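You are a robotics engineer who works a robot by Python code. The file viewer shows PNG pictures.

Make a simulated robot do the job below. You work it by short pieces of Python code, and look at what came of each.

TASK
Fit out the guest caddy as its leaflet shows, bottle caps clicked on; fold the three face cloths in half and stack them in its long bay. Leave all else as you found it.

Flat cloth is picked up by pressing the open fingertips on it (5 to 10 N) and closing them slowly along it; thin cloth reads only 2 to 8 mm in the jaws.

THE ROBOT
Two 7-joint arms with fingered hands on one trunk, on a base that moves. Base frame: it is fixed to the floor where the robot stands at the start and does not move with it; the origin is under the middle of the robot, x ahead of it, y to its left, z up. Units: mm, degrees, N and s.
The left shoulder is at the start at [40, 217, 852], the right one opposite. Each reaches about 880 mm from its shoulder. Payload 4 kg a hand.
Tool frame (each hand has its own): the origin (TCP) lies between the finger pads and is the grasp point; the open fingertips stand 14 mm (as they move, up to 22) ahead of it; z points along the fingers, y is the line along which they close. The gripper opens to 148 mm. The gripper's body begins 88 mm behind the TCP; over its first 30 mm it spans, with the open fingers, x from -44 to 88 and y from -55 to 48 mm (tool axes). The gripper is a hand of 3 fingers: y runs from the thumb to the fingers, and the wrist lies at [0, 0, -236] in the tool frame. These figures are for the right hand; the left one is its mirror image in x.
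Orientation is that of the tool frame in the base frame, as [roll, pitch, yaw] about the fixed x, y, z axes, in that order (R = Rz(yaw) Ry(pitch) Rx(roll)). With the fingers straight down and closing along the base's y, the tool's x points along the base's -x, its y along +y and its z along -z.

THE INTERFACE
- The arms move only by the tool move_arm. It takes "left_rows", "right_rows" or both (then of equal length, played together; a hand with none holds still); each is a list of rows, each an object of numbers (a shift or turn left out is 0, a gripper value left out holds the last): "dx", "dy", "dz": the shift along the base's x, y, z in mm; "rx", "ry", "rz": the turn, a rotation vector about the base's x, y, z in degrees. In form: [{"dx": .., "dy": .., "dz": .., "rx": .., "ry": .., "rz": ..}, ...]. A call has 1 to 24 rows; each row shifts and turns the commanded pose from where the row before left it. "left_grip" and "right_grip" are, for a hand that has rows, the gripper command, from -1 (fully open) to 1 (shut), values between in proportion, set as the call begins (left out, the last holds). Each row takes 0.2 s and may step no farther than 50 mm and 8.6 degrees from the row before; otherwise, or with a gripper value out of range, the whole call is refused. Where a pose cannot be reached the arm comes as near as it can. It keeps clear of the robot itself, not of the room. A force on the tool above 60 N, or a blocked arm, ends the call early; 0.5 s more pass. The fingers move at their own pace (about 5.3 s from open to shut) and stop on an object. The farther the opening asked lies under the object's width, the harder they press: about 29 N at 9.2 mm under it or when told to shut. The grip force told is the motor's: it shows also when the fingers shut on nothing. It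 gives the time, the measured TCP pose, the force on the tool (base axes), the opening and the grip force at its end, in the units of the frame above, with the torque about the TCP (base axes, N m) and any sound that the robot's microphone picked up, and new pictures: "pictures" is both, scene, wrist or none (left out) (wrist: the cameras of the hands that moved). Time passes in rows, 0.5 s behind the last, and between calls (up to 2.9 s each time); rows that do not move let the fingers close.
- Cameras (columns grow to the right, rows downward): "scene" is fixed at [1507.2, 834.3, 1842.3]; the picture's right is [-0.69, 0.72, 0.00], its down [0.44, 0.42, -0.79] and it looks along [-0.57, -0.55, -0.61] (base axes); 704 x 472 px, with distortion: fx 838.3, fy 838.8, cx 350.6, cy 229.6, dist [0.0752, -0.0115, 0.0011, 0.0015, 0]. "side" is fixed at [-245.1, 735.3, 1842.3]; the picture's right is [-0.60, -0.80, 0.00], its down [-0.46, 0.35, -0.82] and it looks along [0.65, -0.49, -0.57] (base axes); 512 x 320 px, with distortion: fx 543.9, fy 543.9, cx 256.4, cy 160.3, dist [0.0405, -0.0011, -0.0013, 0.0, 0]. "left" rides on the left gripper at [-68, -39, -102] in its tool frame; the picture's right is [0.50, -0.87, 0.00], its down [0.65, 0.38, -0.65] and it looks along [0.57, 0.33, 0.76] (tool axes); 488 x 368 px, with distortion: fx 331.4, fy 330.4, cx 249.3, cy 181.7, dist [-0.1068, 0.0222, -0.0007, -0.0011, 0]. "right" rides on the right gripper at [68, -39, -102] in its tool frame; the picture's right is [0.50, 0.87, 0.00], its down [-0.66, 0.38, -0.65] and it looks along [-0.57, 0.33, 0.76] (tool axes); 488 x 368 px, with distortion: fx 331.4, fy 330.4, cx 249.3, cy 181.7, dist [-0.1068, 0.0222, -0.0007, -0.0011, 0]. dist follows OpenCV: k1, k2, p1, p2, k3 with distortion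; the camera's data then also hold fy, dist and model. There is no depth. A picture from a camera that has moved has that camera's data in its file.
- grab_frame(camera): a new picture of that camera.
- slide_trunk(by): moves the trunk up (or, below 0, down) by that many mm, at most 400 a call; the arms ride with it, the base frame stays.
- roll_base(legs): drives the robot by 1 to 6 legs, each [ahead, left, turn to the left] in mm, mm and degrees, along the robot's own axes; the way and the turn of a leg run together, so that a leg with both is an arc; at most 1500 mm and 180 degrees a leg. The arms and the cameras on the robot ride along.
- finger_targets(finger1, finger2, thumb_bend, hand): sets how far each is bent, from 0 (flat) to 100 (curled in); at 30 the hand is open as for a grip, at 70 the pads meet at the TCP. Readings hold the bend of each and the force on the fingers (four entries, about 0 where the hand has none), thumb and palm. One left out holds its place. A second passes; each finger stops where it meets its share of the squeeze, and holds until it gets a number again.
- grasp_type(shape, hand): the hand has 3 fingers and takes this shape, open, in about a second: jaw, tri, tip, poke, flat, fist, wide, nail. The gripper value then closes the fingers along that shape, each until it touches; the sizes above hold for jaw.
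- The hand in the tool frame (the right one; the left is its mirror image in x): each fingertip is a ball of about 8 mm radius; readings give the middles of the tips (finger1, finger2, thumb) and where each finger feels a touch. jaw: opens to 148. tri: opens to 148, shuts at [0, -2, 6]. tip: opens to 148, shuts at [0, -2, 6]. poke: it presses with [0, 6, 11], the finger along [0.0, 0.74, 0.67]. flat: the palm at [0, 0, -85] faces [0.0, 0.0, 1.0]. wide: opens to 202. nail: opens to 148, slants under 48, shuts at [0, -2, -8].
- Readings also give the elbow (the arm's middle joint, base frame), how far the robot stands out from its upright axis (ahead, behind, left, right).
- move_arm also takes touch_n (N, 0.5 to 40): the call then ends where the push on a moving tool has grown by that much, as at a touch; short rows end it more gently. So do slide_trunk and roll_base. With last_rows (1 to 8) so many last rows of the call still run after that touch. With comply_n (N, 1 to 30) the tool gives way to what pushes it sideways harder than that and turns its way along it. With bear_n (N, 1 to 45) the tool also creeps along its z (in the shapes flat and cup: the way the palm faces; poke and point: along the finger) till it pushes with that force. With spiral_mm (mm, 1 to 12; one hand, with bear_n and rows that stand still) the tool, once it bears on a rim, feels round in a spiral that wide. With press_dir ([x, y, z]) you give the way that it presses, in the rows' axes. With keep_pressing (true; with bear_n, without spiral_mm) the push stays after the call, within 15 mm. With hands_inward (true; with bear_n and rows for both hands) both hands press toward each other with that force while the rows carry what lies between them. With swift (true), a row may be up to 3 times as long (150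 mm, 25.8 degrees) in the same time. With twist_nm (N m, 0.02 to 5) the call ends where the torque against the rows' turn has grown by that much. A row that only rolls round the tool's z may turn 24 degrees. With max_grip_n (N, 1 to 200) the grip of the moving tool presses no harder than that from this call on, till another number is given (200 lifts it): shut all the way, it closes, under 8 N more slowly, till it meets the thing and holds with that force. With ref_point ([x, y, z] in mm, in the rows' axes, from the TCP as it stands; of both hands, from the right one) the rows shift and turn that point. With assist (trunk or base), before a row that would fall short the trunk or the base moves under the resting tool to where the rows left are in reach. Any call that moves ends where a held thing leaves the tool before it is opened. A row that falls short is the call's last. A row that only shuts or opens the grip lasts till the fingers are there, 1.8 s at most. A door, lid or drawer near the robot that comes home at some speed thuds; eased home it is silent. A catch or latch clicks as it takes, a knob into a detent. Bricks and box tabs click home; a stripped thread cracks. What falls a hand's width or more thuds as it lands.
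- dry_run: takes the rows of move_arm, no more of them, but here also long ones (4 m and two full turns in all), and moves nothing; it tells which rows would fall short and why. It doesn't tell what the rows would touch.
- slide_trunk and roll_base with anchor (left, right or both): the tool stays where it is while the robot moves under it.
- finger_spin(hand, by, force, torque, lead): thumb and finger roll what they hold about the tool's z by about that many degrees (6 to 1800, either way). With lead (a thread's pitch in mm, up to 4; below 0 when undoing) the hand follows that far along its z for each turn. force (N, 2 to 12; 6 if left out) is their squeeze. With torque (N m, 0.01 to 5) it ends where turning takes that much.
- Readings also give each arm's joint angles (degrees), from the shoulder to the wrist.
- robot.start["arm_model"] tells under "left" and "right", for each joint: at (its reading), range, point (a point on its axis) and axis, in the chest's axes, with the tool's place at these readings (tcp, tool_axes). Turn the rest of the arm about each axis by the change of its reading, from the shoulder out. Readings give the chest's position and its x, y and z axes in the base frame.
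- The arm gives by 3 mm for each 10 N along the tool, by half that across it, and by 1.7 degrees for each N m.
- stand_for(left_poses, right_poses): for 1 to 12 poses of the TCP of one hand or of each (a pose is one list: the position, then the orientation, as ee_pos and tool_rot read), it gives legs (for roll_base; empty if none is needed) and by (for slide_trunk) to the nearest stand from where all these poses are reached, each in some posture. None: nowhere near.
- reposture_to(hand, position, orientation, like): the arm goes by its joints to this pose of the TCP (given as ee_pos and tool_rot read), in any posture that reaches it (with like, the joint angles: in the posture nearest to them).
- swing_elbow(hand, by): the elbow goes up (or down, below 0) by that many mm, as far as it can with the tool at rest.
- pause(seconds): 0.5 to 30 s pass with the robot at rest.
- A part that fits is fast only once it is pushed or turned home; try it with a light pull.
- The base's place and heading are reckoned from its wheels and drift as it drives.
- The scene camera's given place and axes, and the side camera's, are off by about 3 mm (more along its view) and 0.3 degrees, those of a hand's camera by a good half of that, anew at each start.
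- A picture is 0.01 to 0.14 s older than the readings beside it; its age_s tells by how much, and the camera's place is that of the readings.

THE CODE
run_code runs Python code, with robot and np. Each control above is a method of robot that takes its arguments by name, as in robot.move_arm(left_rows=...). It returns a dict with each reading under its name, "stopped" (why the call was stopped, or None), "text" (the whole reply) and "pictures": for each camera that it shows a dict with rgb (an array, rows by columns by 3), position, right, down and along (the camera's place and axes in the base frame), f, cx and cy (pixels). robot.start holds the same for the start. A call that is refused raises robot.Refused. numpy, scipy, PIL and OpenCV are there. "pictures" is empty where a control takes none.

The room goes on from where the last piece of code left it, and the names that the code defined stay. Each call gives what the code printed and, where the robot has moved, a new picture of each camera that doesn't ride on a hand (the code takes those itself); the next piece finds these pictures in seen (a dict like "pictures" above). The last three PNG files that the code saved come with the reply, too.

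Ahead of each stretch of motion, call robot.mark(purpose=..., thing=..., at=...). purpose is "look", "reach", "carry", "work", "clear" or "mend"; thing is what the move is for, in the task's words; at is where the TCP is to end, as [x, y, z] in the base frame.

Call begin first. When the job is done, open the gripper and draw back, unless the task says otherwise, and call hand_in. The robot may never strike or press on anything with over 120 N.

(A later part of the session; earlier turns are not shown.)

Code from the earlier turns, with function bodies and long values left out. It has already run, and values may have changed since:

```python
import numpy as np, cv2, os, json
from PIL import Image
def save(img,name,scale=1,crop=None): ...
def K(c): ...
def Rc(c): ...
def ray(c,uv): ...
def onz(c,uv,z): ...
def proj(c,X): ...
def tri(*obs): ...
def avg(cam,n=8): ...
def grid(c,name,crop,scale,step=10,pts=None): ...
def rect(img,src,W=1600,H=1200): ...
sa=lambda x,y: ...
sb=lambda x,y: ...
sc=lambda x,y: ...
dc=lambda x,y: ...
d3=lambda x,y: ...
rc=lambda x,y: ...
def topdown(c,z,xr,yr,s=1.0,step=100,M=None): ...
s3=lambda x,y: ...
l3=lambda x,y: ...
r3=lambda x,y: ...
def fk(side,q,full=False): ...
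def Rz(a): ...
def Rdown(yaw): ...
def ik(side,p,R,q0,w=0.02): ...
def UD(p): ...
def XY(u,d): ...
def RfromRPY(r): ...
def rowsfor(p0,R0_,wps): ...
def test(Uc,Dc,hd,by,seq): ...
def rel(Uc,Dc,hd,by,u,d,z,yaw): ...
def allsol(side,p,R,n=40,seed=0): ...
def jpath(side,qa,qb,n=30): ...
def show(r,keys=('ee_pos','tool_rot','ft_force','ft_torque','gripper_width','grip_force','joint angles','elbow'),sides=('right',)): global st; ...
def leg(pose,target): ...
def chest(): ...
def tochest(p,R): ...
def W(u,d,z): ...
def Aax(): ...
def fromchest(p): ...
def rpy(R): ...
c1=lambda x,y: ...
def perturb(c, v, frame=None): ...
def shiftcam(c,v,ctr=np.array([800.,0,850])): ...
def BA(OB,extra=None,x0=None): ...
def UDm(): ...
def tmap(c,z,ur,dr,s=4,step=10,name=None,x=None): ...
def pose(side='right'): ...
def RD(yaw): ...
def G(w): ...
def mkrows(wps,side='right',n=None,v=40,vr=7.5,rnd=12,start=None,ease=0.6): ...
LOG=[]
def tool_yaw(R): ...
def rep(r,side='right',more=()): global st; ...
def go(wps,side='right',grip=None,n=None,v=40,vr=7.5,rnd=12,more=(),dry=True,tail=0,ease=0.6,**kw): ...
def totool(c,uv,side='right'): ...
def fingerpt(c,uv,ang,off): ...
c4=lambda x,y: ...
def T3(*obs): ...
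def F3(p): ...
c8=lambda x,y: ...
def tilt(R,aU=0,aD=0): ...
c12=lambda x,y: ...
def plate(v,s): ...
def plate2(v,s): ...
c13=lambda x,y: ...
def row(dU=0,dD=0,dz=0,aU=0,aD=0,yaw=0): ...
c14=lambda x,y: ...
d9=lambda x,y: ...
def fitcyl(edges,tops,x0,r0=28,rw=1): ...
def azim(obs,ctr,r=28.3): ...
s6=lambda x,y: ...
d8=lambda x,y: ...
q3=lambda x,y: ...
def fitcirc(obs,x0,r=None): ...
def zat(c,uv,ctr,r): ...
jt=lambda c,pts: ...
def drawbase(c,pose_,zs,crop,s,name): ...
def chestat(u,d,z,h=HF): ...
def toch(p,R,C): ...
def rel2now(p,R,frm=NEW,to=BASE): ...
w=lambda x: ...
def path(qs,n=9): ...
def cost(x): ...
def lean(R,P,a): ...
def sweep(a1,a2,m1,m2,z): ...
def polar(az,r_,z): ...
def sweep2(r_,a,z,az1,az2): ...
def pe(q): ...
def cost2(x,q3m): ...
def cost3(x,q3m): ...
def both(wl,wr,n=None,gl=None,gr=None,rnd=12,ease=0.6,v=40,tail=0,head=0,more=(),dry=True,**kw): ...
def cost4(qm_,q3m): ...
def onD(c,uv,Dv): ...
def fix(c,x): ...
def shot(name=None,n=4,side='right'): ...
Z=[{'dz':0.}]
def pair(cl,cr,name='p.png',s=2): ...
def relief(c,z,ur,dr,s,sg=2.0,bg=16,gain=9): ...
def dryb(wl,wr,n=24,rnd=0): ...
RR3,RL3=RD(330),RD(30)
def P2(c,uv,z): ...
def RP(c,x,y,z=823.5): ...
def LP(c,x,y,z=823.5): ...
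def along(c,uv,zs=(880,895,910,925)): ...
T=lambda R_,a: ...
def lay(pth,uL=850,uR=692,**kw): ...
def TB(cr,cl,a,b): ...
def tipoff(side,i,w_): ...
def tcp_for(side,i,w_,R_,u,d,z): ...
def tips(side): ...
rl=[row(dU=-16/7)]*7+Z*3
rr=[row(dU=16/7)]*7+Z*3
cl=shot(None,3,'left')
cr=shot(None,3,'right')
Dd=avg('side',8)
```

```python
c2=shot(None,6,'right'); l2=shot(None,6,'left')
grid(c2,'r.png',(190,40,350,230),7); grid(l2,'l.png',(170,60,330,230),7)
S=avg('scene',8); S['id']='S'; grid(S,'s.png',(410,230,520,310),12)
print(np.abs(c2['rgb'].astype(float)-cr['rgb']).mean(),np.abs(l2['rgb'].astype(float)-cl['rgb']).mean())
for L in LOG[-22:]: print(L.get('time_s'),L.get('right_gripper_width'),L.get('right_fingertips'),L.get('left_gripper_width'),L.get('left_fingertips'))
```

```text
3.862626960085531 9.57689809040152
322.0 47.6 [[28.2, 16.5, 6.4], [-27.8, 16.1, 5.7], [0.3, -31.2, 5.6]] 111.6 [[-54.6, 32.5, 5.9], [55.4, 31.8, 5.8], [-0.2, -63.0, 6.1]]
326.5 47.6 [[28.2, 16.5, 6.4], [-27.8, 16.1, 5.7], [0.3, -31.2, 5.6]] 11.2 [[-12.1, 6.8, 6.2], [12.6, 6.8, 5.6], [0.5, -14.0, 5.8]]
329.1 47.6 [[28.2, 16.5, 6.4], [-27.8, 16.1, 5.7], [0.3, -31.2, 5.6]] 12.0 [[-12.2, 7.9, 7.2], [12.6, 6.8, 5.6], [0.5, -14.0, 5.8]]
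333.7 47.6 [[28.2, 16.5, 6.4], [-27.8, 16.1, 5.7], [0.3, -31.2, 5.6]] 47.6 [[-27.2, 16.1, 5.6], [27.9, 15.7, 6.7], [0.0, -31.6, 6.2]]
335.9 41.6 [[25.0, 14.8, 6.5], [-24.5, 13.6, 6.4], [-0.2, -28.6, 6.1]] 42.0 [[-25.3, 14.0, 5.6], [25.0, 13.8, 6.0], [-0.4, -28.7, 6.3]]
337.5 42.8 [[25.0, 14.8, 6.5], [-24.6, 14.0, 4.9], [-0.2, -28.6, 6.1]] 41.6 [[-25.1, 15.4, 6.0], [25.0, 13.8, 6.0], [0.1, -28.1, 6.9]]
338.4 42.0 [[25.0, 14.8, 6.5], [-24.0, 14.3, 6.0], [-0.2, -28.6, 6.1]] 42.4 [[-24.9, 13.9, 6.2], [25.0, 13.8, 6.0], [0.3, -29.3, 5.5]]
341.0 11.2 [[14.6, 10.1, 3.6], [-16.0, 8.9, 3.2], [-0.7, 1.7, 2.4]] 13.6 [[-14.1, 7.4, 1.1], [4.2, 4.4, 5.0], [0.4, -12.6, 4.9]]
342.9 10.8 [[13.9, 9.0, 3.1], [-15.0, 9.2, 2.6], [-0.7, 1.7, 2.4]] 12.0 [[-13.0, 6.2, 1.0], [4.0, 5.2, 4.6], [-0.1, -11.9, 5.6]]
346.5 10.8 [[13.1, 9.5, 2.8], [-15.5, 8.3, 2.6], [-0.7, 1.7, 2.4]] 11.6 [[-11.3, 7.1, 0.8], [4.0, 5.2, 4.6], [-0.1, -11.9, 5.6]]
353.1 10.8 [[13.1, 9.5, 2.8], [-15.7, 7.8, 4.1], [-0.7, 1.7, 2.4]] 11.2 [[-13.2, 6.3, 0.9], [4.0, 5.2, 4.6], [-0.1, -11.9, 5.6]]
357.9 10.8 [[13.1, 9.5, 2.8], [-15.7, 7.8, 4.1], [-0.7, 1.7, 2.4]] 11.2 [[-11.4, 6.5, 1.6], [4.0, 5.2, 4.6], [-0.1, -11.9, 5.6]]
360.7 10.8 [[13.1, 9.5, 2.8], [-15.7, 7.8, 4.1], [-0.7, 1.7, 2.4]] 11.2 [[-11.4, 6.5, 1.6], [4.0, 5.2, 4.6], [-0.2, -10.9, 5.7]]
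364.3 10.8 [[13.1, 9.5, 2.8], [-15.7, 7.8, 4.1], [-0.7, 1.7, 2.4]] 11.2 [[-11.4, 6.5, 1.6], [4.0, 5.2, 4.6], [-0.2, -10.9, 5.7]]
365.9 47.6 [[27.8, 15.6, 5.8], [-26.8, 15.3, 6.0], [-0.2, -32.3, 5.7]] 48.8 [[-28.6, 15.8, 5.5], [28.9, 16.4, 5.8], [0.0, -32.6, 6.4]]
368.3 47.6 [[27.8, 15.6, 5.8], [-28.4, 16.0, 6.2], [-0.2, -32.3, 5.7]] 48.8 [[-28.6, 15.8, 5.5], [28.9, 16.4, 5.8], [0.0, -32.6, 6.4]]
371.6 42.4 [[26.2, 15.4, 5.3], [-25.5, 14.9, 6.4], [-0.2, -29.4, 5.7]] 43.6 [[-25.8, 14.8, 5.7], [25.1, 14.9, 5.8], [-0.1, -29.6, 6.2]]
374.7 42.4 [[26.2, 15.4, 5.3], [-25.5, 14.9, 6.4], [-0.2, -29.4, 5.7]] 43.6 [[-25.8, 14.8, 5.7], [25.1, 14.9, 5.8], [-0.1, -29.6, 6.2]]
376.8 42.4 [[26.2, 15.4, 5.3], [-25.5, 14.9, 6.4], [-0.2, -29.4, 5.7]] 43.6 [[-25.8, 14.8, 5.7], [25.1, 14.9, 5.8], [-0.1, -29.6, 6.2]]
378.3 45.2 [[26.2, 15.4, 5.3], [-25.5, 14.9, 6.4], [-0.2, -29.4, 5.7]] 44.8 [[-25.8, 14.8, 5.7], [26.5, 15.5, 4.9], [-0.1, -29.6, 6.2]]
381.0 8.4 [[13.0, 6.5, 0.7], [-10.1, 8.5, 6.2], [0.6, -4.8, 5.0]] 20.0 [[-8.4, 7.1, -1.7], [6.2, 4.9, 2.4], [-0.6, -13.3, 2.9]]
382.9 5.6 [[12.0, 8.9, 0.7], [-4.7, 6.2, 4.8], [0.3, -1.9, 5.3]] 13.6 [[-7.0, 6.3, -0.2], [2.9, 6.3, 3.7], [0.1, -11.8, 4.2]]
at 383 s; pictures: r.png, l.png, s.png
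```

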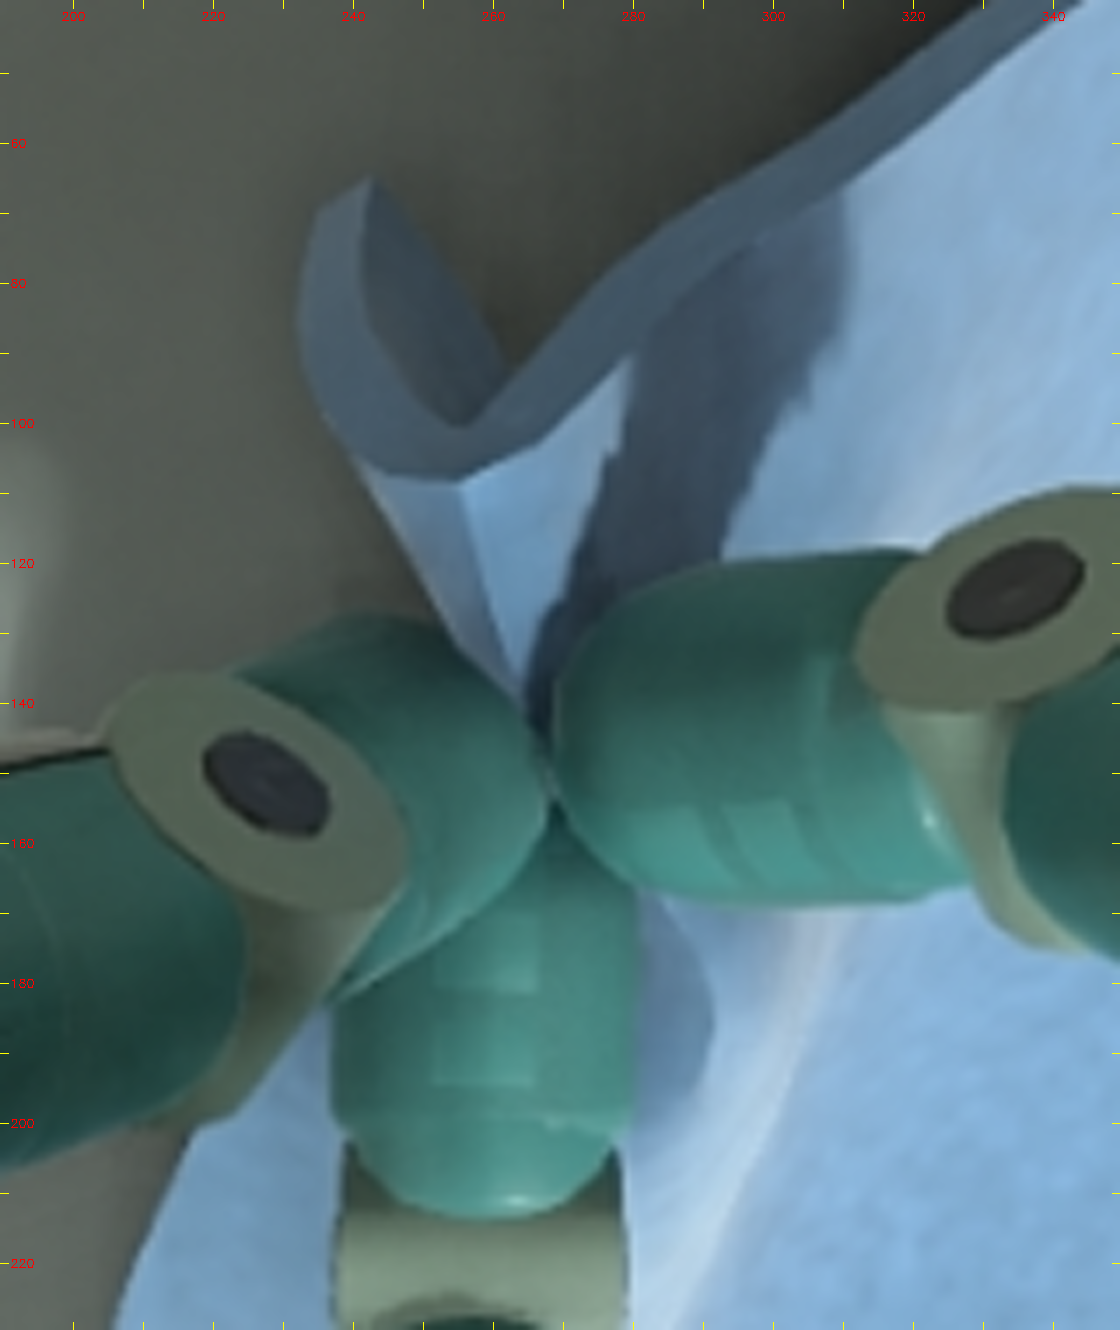

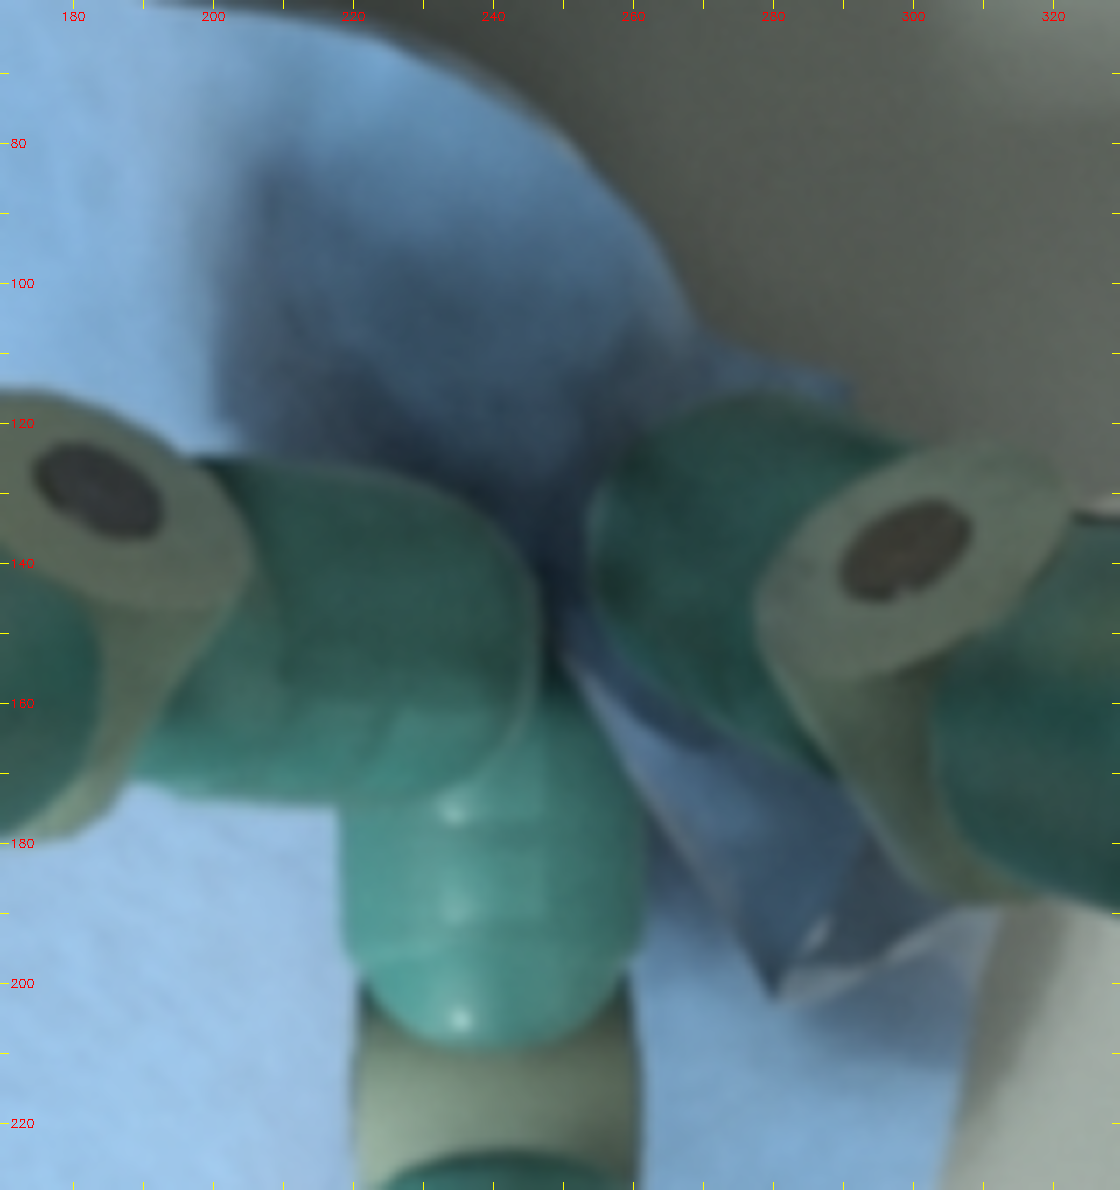

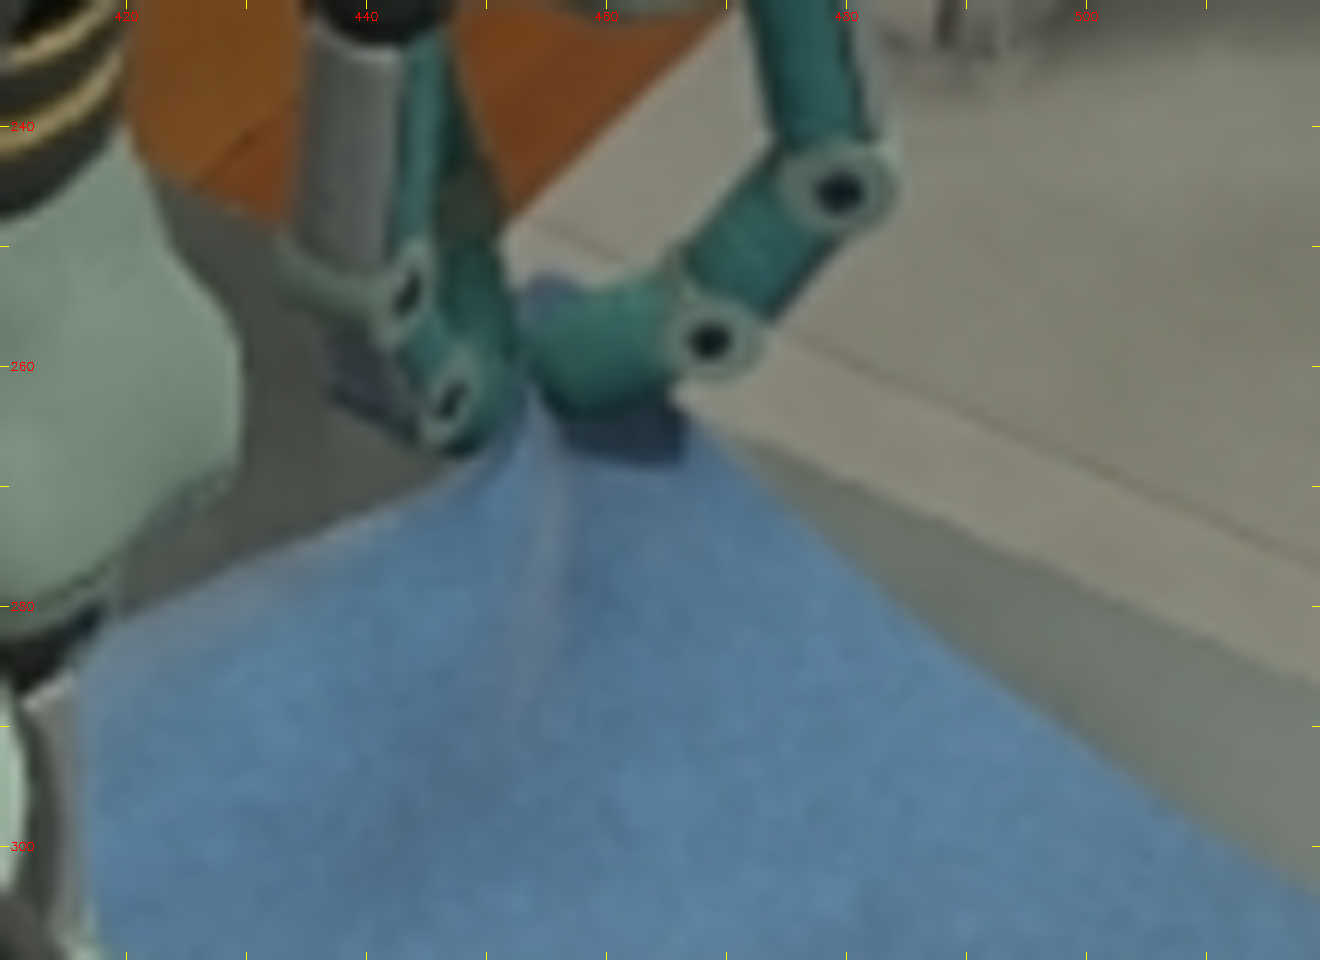

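```python
robot.mark(purpose='carry',thing='blue face cloth',at=W(256,205,1115).round(0).tolist())
r=both([(W(275,185,1010),RL3),(W(325,185,1095),tilt(RL3,0,4)),(W(423,205,1115),tilt(RL3,0,8))],[(W(108,187,1010),RR3),(W(158,185,1095),tilt(RR3,0,4)),(W(256,205,1115),tilt(RR3,0,8))],n=17,rnd=22,tail=1,ease=0.75,more=('fingertips',))
cl=shot(None,3,'left'); cr=shot(None,3,'right'); pair(cl,cr,'p.png')
Dd=avg('side',8); Dd['id']='D'; grid(Dd,'d.png',(90,90,280,260),7)
S=avg('scene',6); S['id']='S'; grid(S,'s.png',(220,150,520,420),4)
```

```text
t 387.3 stopped: None
  left UDz [424.  205.3] 1115.9 yaw 30.2 zaxis(U,D) [0.1 7.8] F [-0.5, 0.5, -0.3] T [-0.09, -0.06, 0.02] w 13.6 gf 21.5 q [117.2, 20.3, -88.8, 86.8, -114.6, 122.4, 55.8]
     fingertips [[-7.0, 6.3, -0.2], [2.9, 6.3, 3.7], [0.1, -11.8, 4.2]]
  right UDz [256.2 204.9] 1115.5 yaw -30.3 zaxis(U,D) [0.3 7.9] F [-1.0, -0.1, 0.1] T [0.0, -0.17, 0.04] w 5.6 gf 20.9 q [113.7, 23.5, -83.2, 89.0, 150.7, -128.7, -35.8]
     fingertips [[12.0, 8.9, 0.7], [-4.7, 6.2, 4.8], [0.3, -1.9, 5.3]]
   left joints allow a turn about the tool's z of : [230.0, -140.0]
   right joints allow a turn about the tool's z of : [250.0, -160.0]
at 390 s; pictures: scene, side, p.png, d.png, s.png
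```

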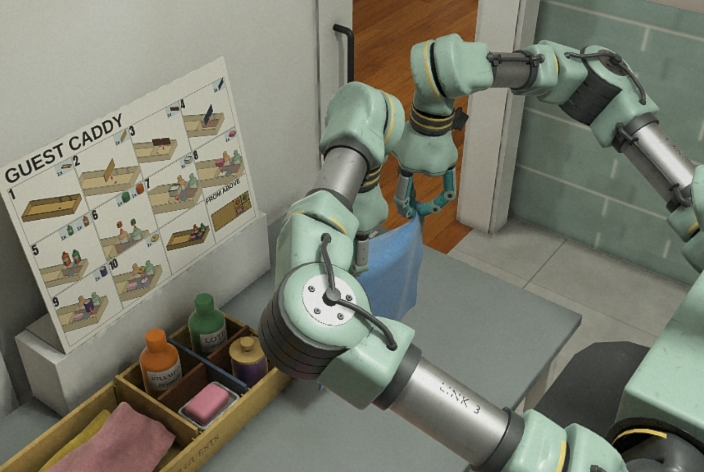

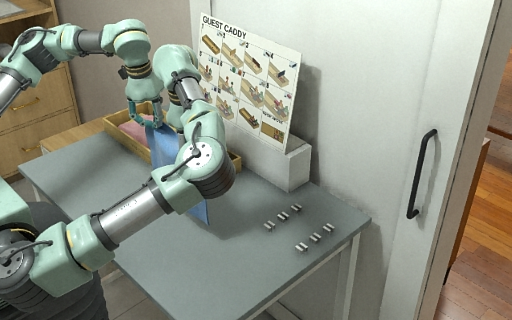

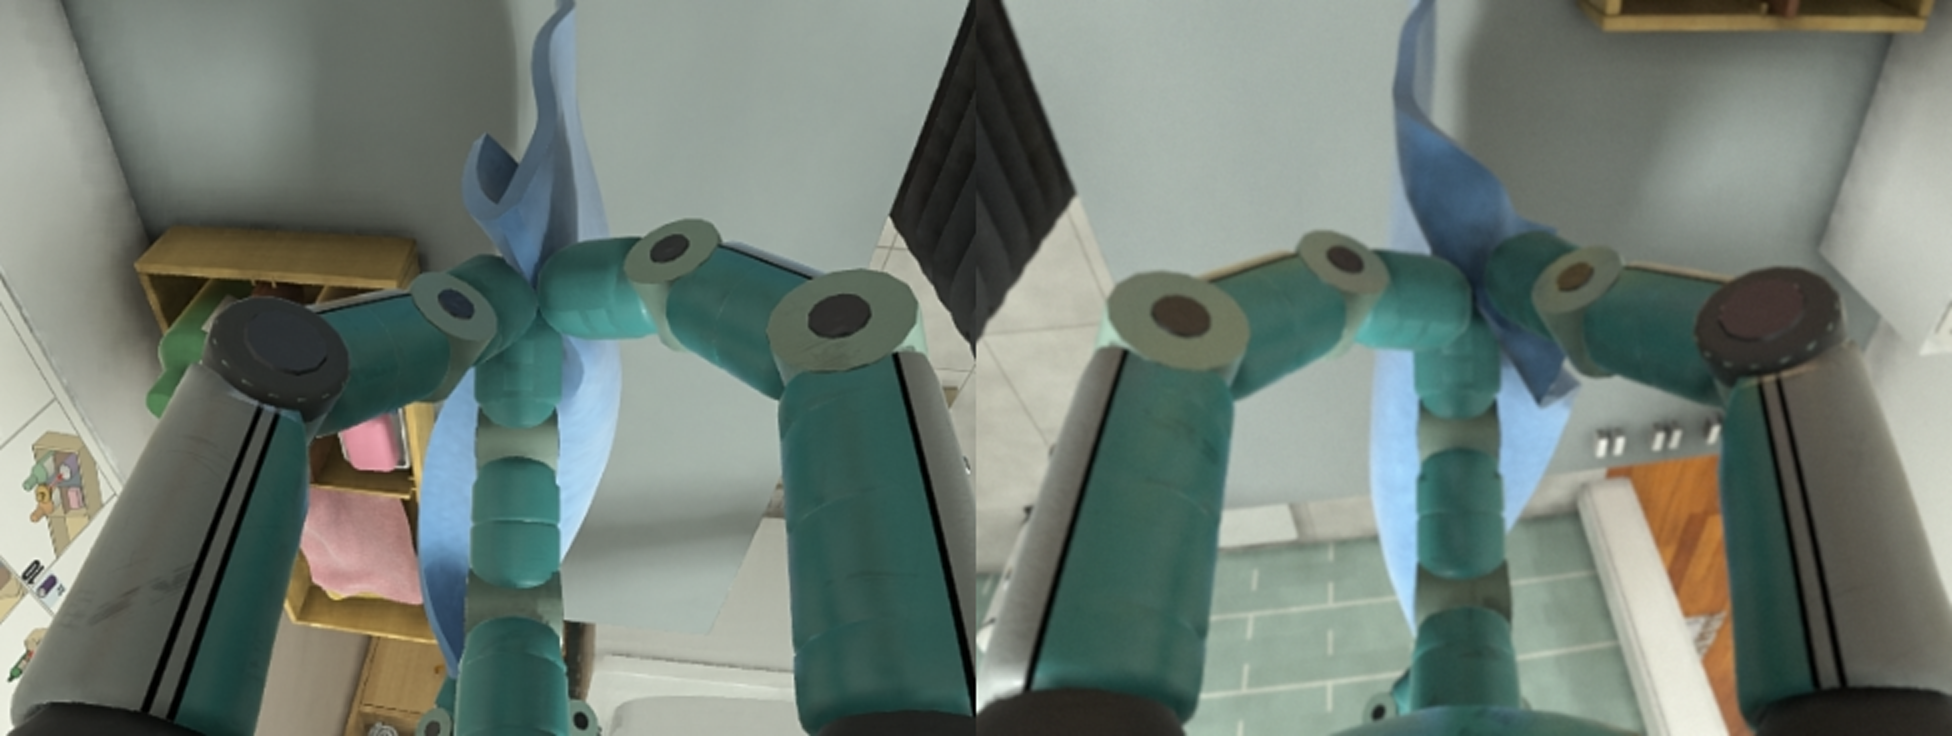

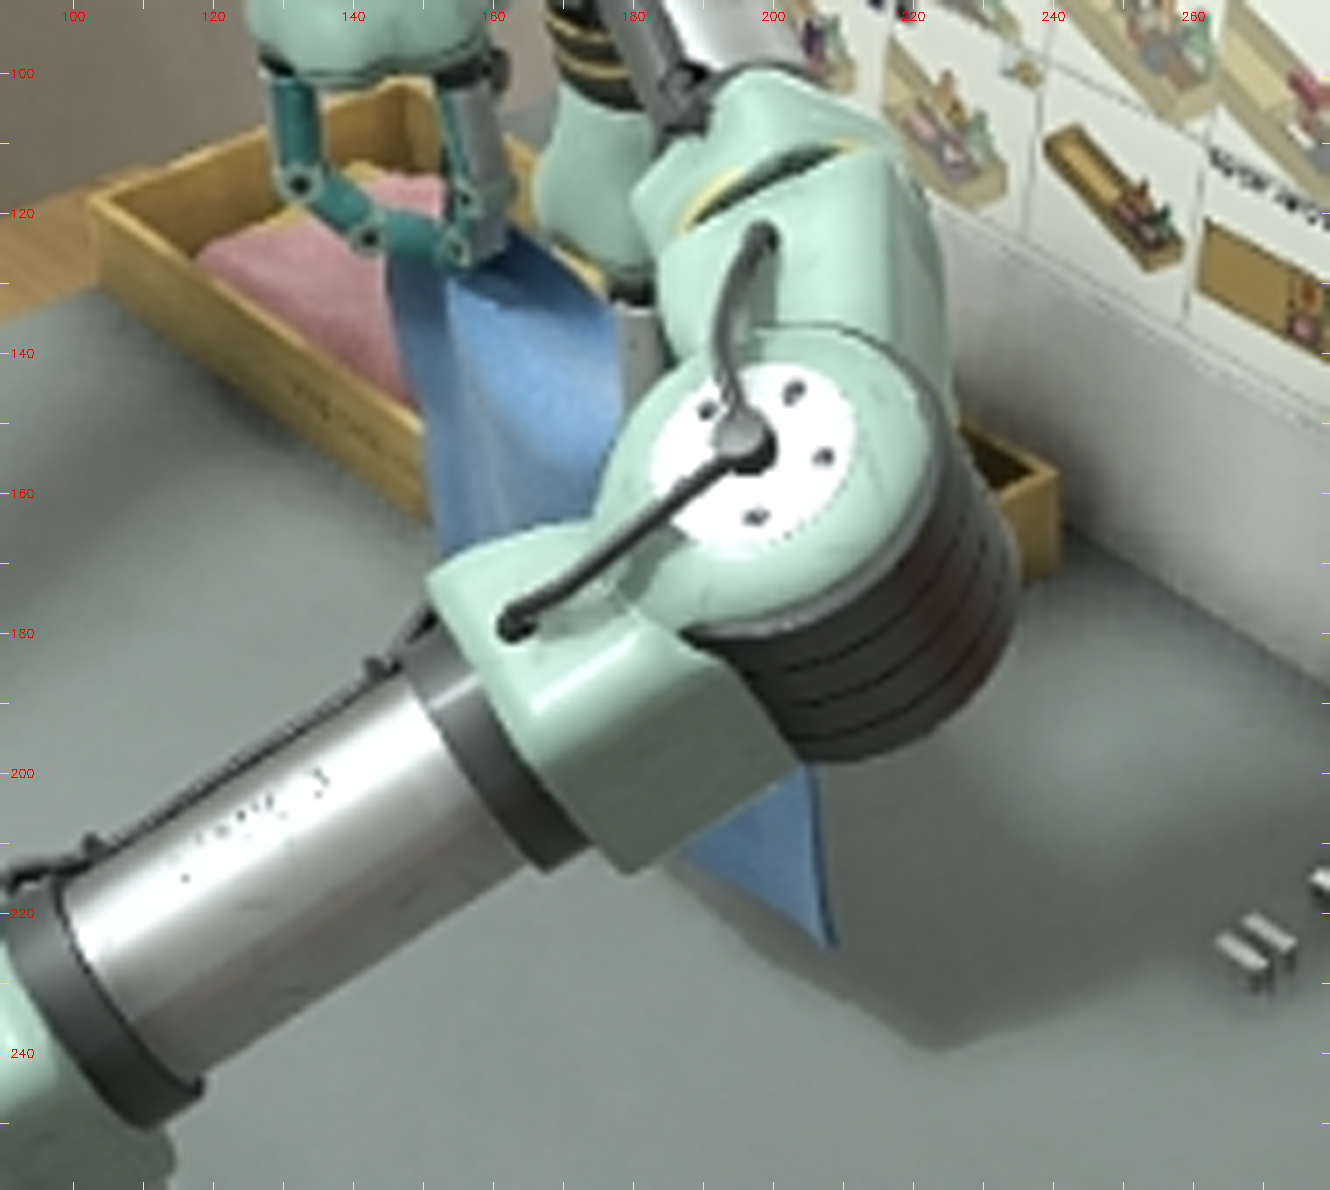

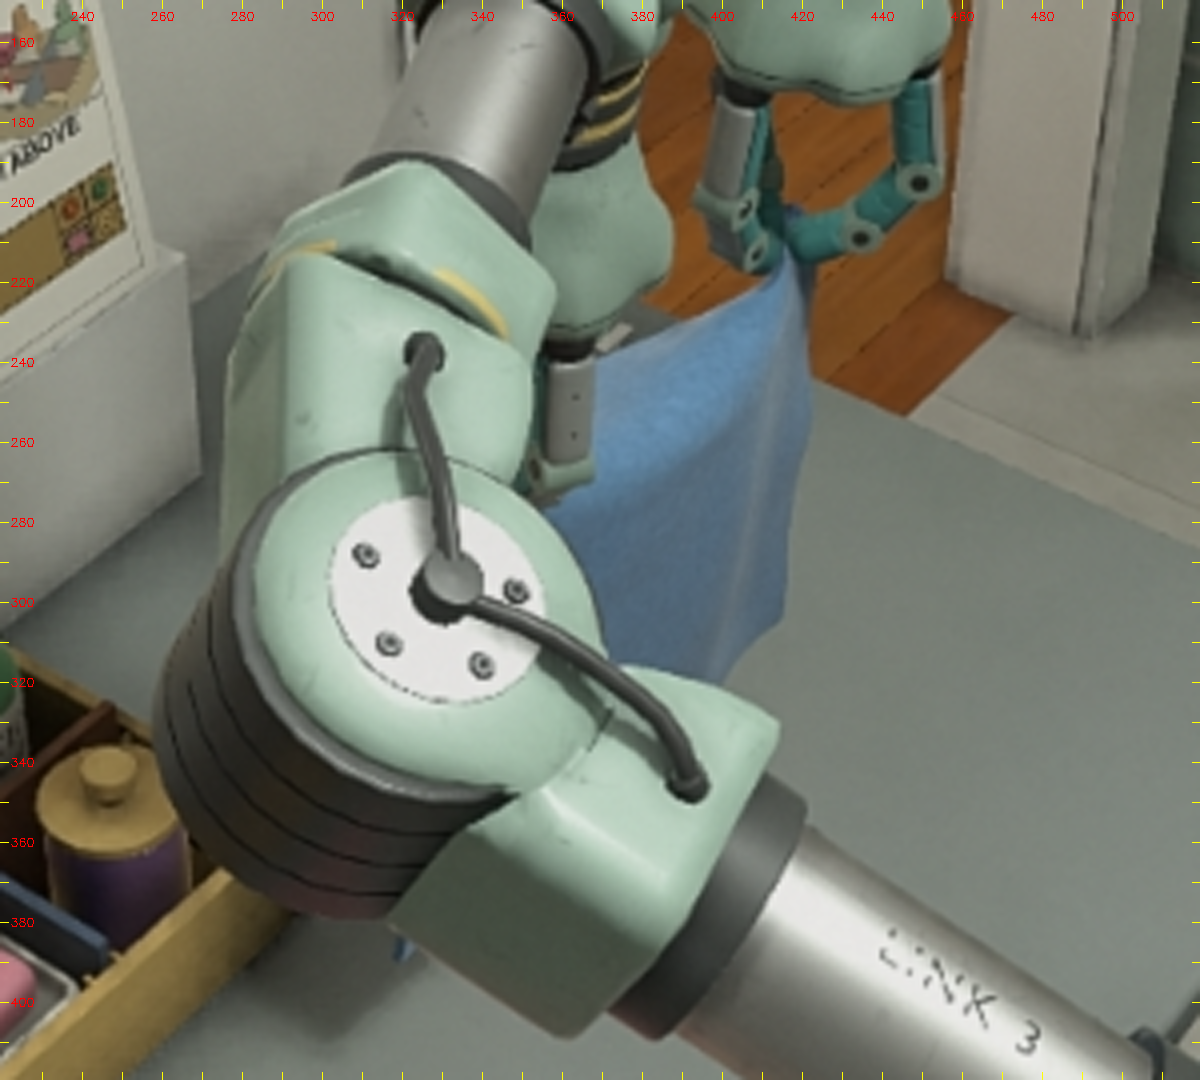

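```python
X=T3((Dd,(208.5,224.5)),(S,(415,304))); print('BR',X,'BL',[P2(S,(319,389.5),z) for z in (X[1]-8,X[1],X[1]+8)])
robot.mark(purpose='carry',thing='blue face cloth',at=W(662,210,1115).round(0).tolist())
r=robot.roll_base(legs=[[4,406,0]]); rep(r,'both',('fingertips',)); print(r.get('robot x, y, heading'),UD(r['robot x, y, heading']),r.get('cut short'))
cl=shot(None,3,'left'); cr=shot(None,3,'right'); pair(cl,cr,'p.png')
a=tmap(cr,874,(600,940),(280,520),s=2.5,step=20)
b=tmap(cl,874,(600,940),(280,520),s=2.5,step=20)
Image.fromarray(np.hstack([a,b])).save('t.png')
Dd=avg('side',8); Dd['id']='D'; grid(Dd,'d.png',(10,50,190,210),7)
```

```text
BR (array([221.1, 209. ]), np.float64(893.7), [0.8, 0.8]) BL [array([459.1, 224.1]), array([464.7, 219.5]), array([470.2, 214.9])]
t 393.0 stopped: None
  left UDz [836.8 210.4] 1116.0 yaw 30.5 zaxis(U,D) [-0.2  8. ] F [-0.1, 1.0, -0.1] T [-0.15, 0.03, 0.02] w 13.6 gf 21.2 q [117.0, 20.5, -88.4, 87.3, -114.7, 122.0, 56.3]
     fingertips [[-7.0, 6.3, -0.2], [2.9, 6.3, 3.7], [0.1, -11.8, 4.2]]
  right UDz [669.  210.9] 1114.8 yaw -30.1 zaxis(U,D) [0.4 7.8] F [-0.6, -0.6, -0.2] T [0.09, -0.1, 0.02] w 5.6 gf 20.9 q [113.8, 23.5, -83.4, 88.9, 150.8, -128.8, -35.8]
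     fingertips [[12.0, 8.9, 0.7], [-4.7, 6.2, 4.8], [0.3, -1.9, 5.3]]
[1155.6, 786.0, -82.2] [ 767.1 -303.6] None
at 395 s; pictures: scene, side, p.png, t.png, d.png
```

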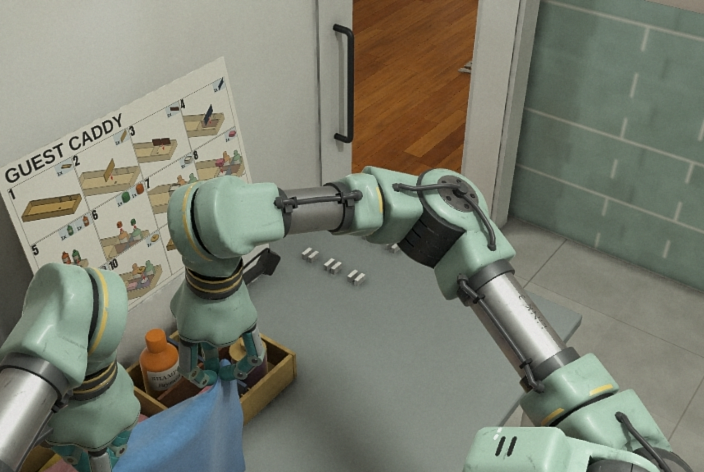

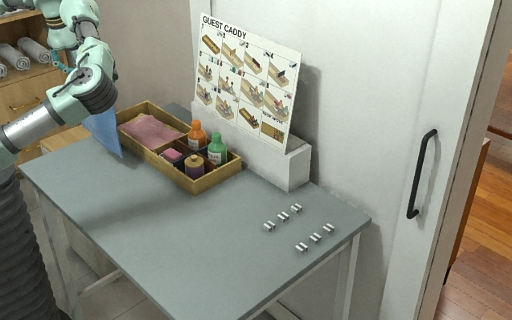

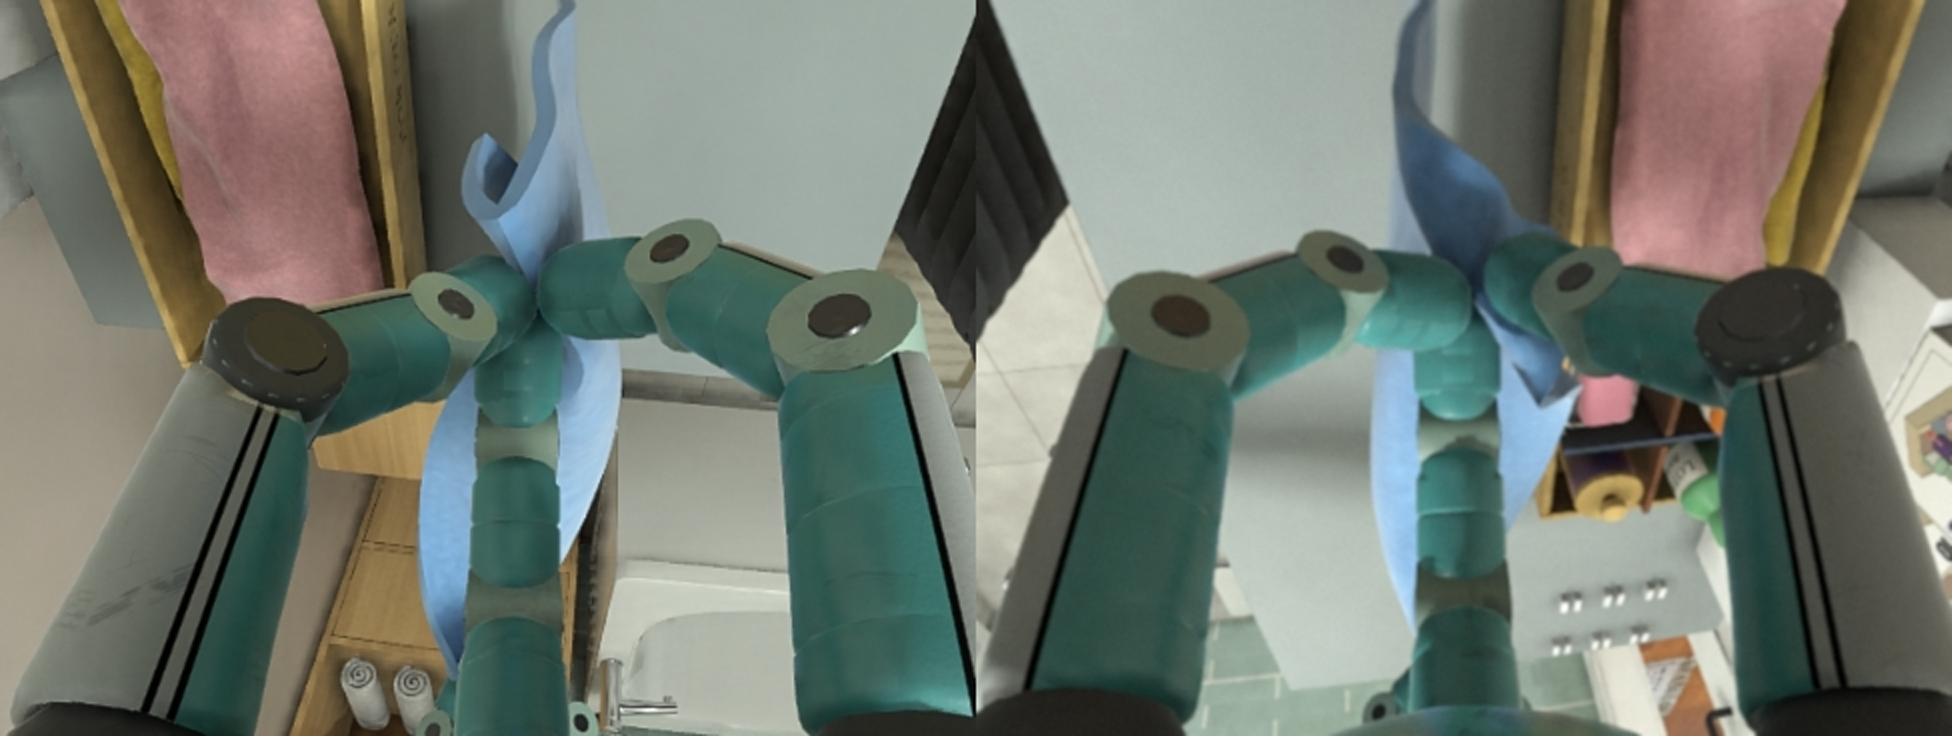

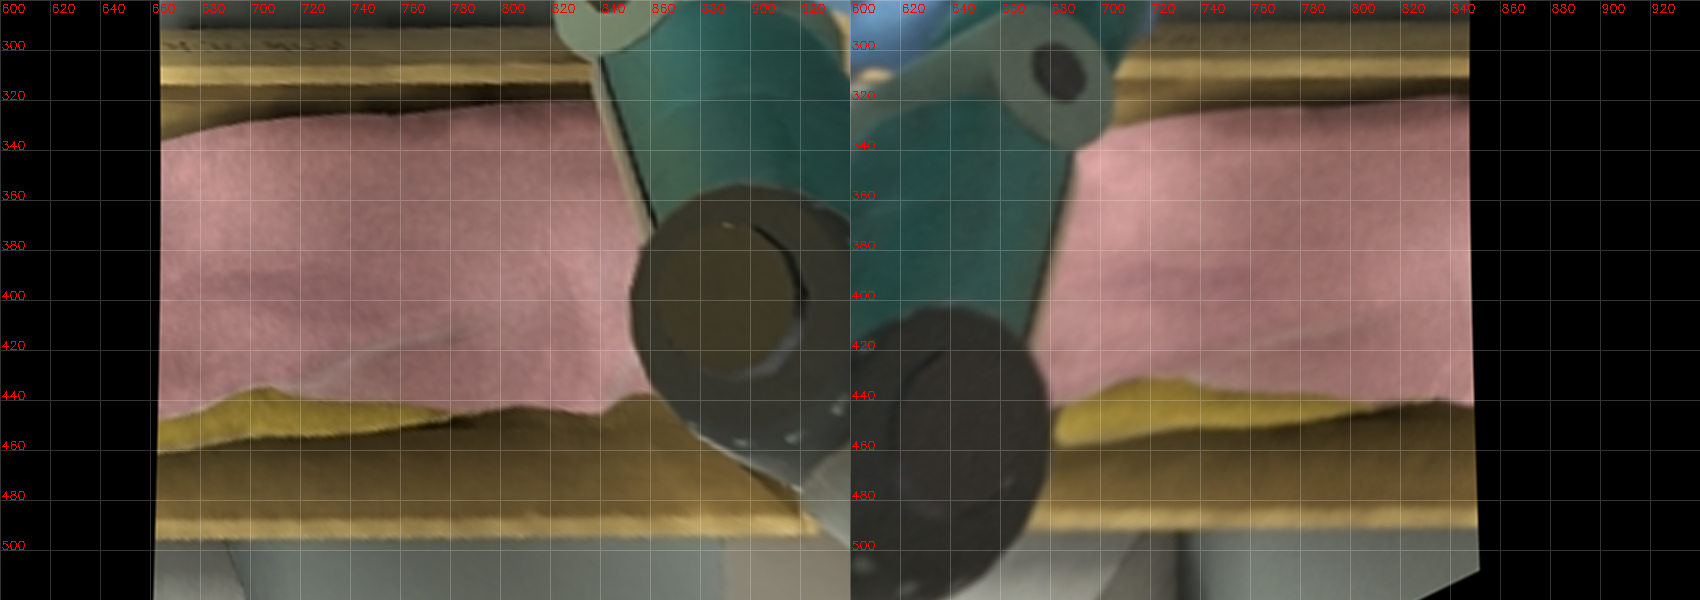

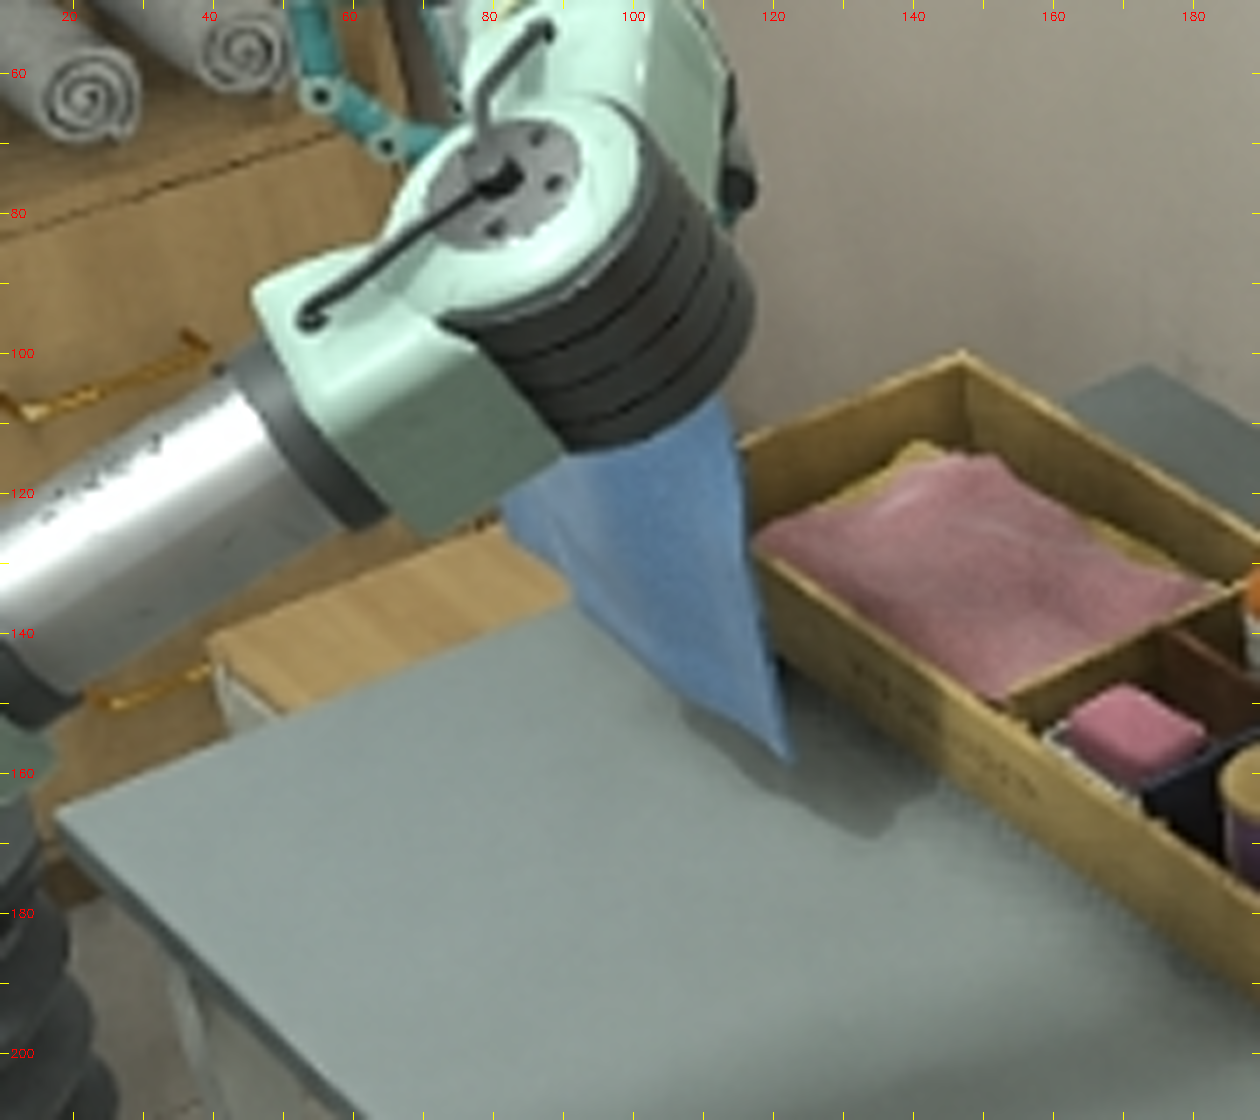

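```python
robot.mark(purpose='carry',thing='blue face cloth',at=W(679,435,1113).round(0).tolist())
print(dryb([(W(854,435,1113),tilt(RL3,0,30)),(W(854,480,1080),tilt(RL3,0,38))],[(W(679,435,1113),tilt(RR3,0,30)),(W(679,480,1080),tilt(RR3,0,38))])[:3])
r=lay([(435,1113,30)],uL=854,uR=680,n=13,tail=1,ease=0.75,more=('fingertips',))
cl=shot(None,3,'left'); cr=shot(None,3,'right'); pair(cl,cr,'p.png')
Dd=avg('side',8); Dd['id']='D'; grid(Dd,'d.png',(70,20,220,170),7)
S=avg('scene',6); S['id']='S'; grid(S,'s.png',(0,240,300,472),4)
```

```text
['every row is in reach']
t 399.4 stopped: None
  left UDz [856.6 435.4] 1112.6 yaw 33.9 zaxis(U,D) [-0.  28.6] F [-0.7, 1.7, 0.3] T [-0.23, 0.0, 0.01] w 13.2 gf 20.5 q [109.7, 7.4, -91.6, 44.8, -124.5, 96.4, 38.8]
     fingertips [[-7.2, 5.0, 0.3], [3.5, 4.4, 3.5], [-0.3, -11.8, 5.4]]
  right UDz [683.1 435.8] 1113.0 yaw -33.8 zaxis(U,D) [-0.4 28.6] F [-1.2, -0.9, -1.1] T [0.05, -0.24, 0.18] w 5.6 gf 20.9 q [101.9, 5.1, -67.6, 44.1, 98.0, -110.5, -78.7]
     fingertips [[12.0, 8.9, 0.7], [-4.7, 6.2, 4.8], [0.3, -1.9, 5.3]]
   left joints allow a turn about the tool's z of : [210.0, -140.0]
   right joints allow a turn about the tool's z of : [250.0, -90.0]
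at 400 s; pictures: scene, side, p.png, d.png, s.png
```

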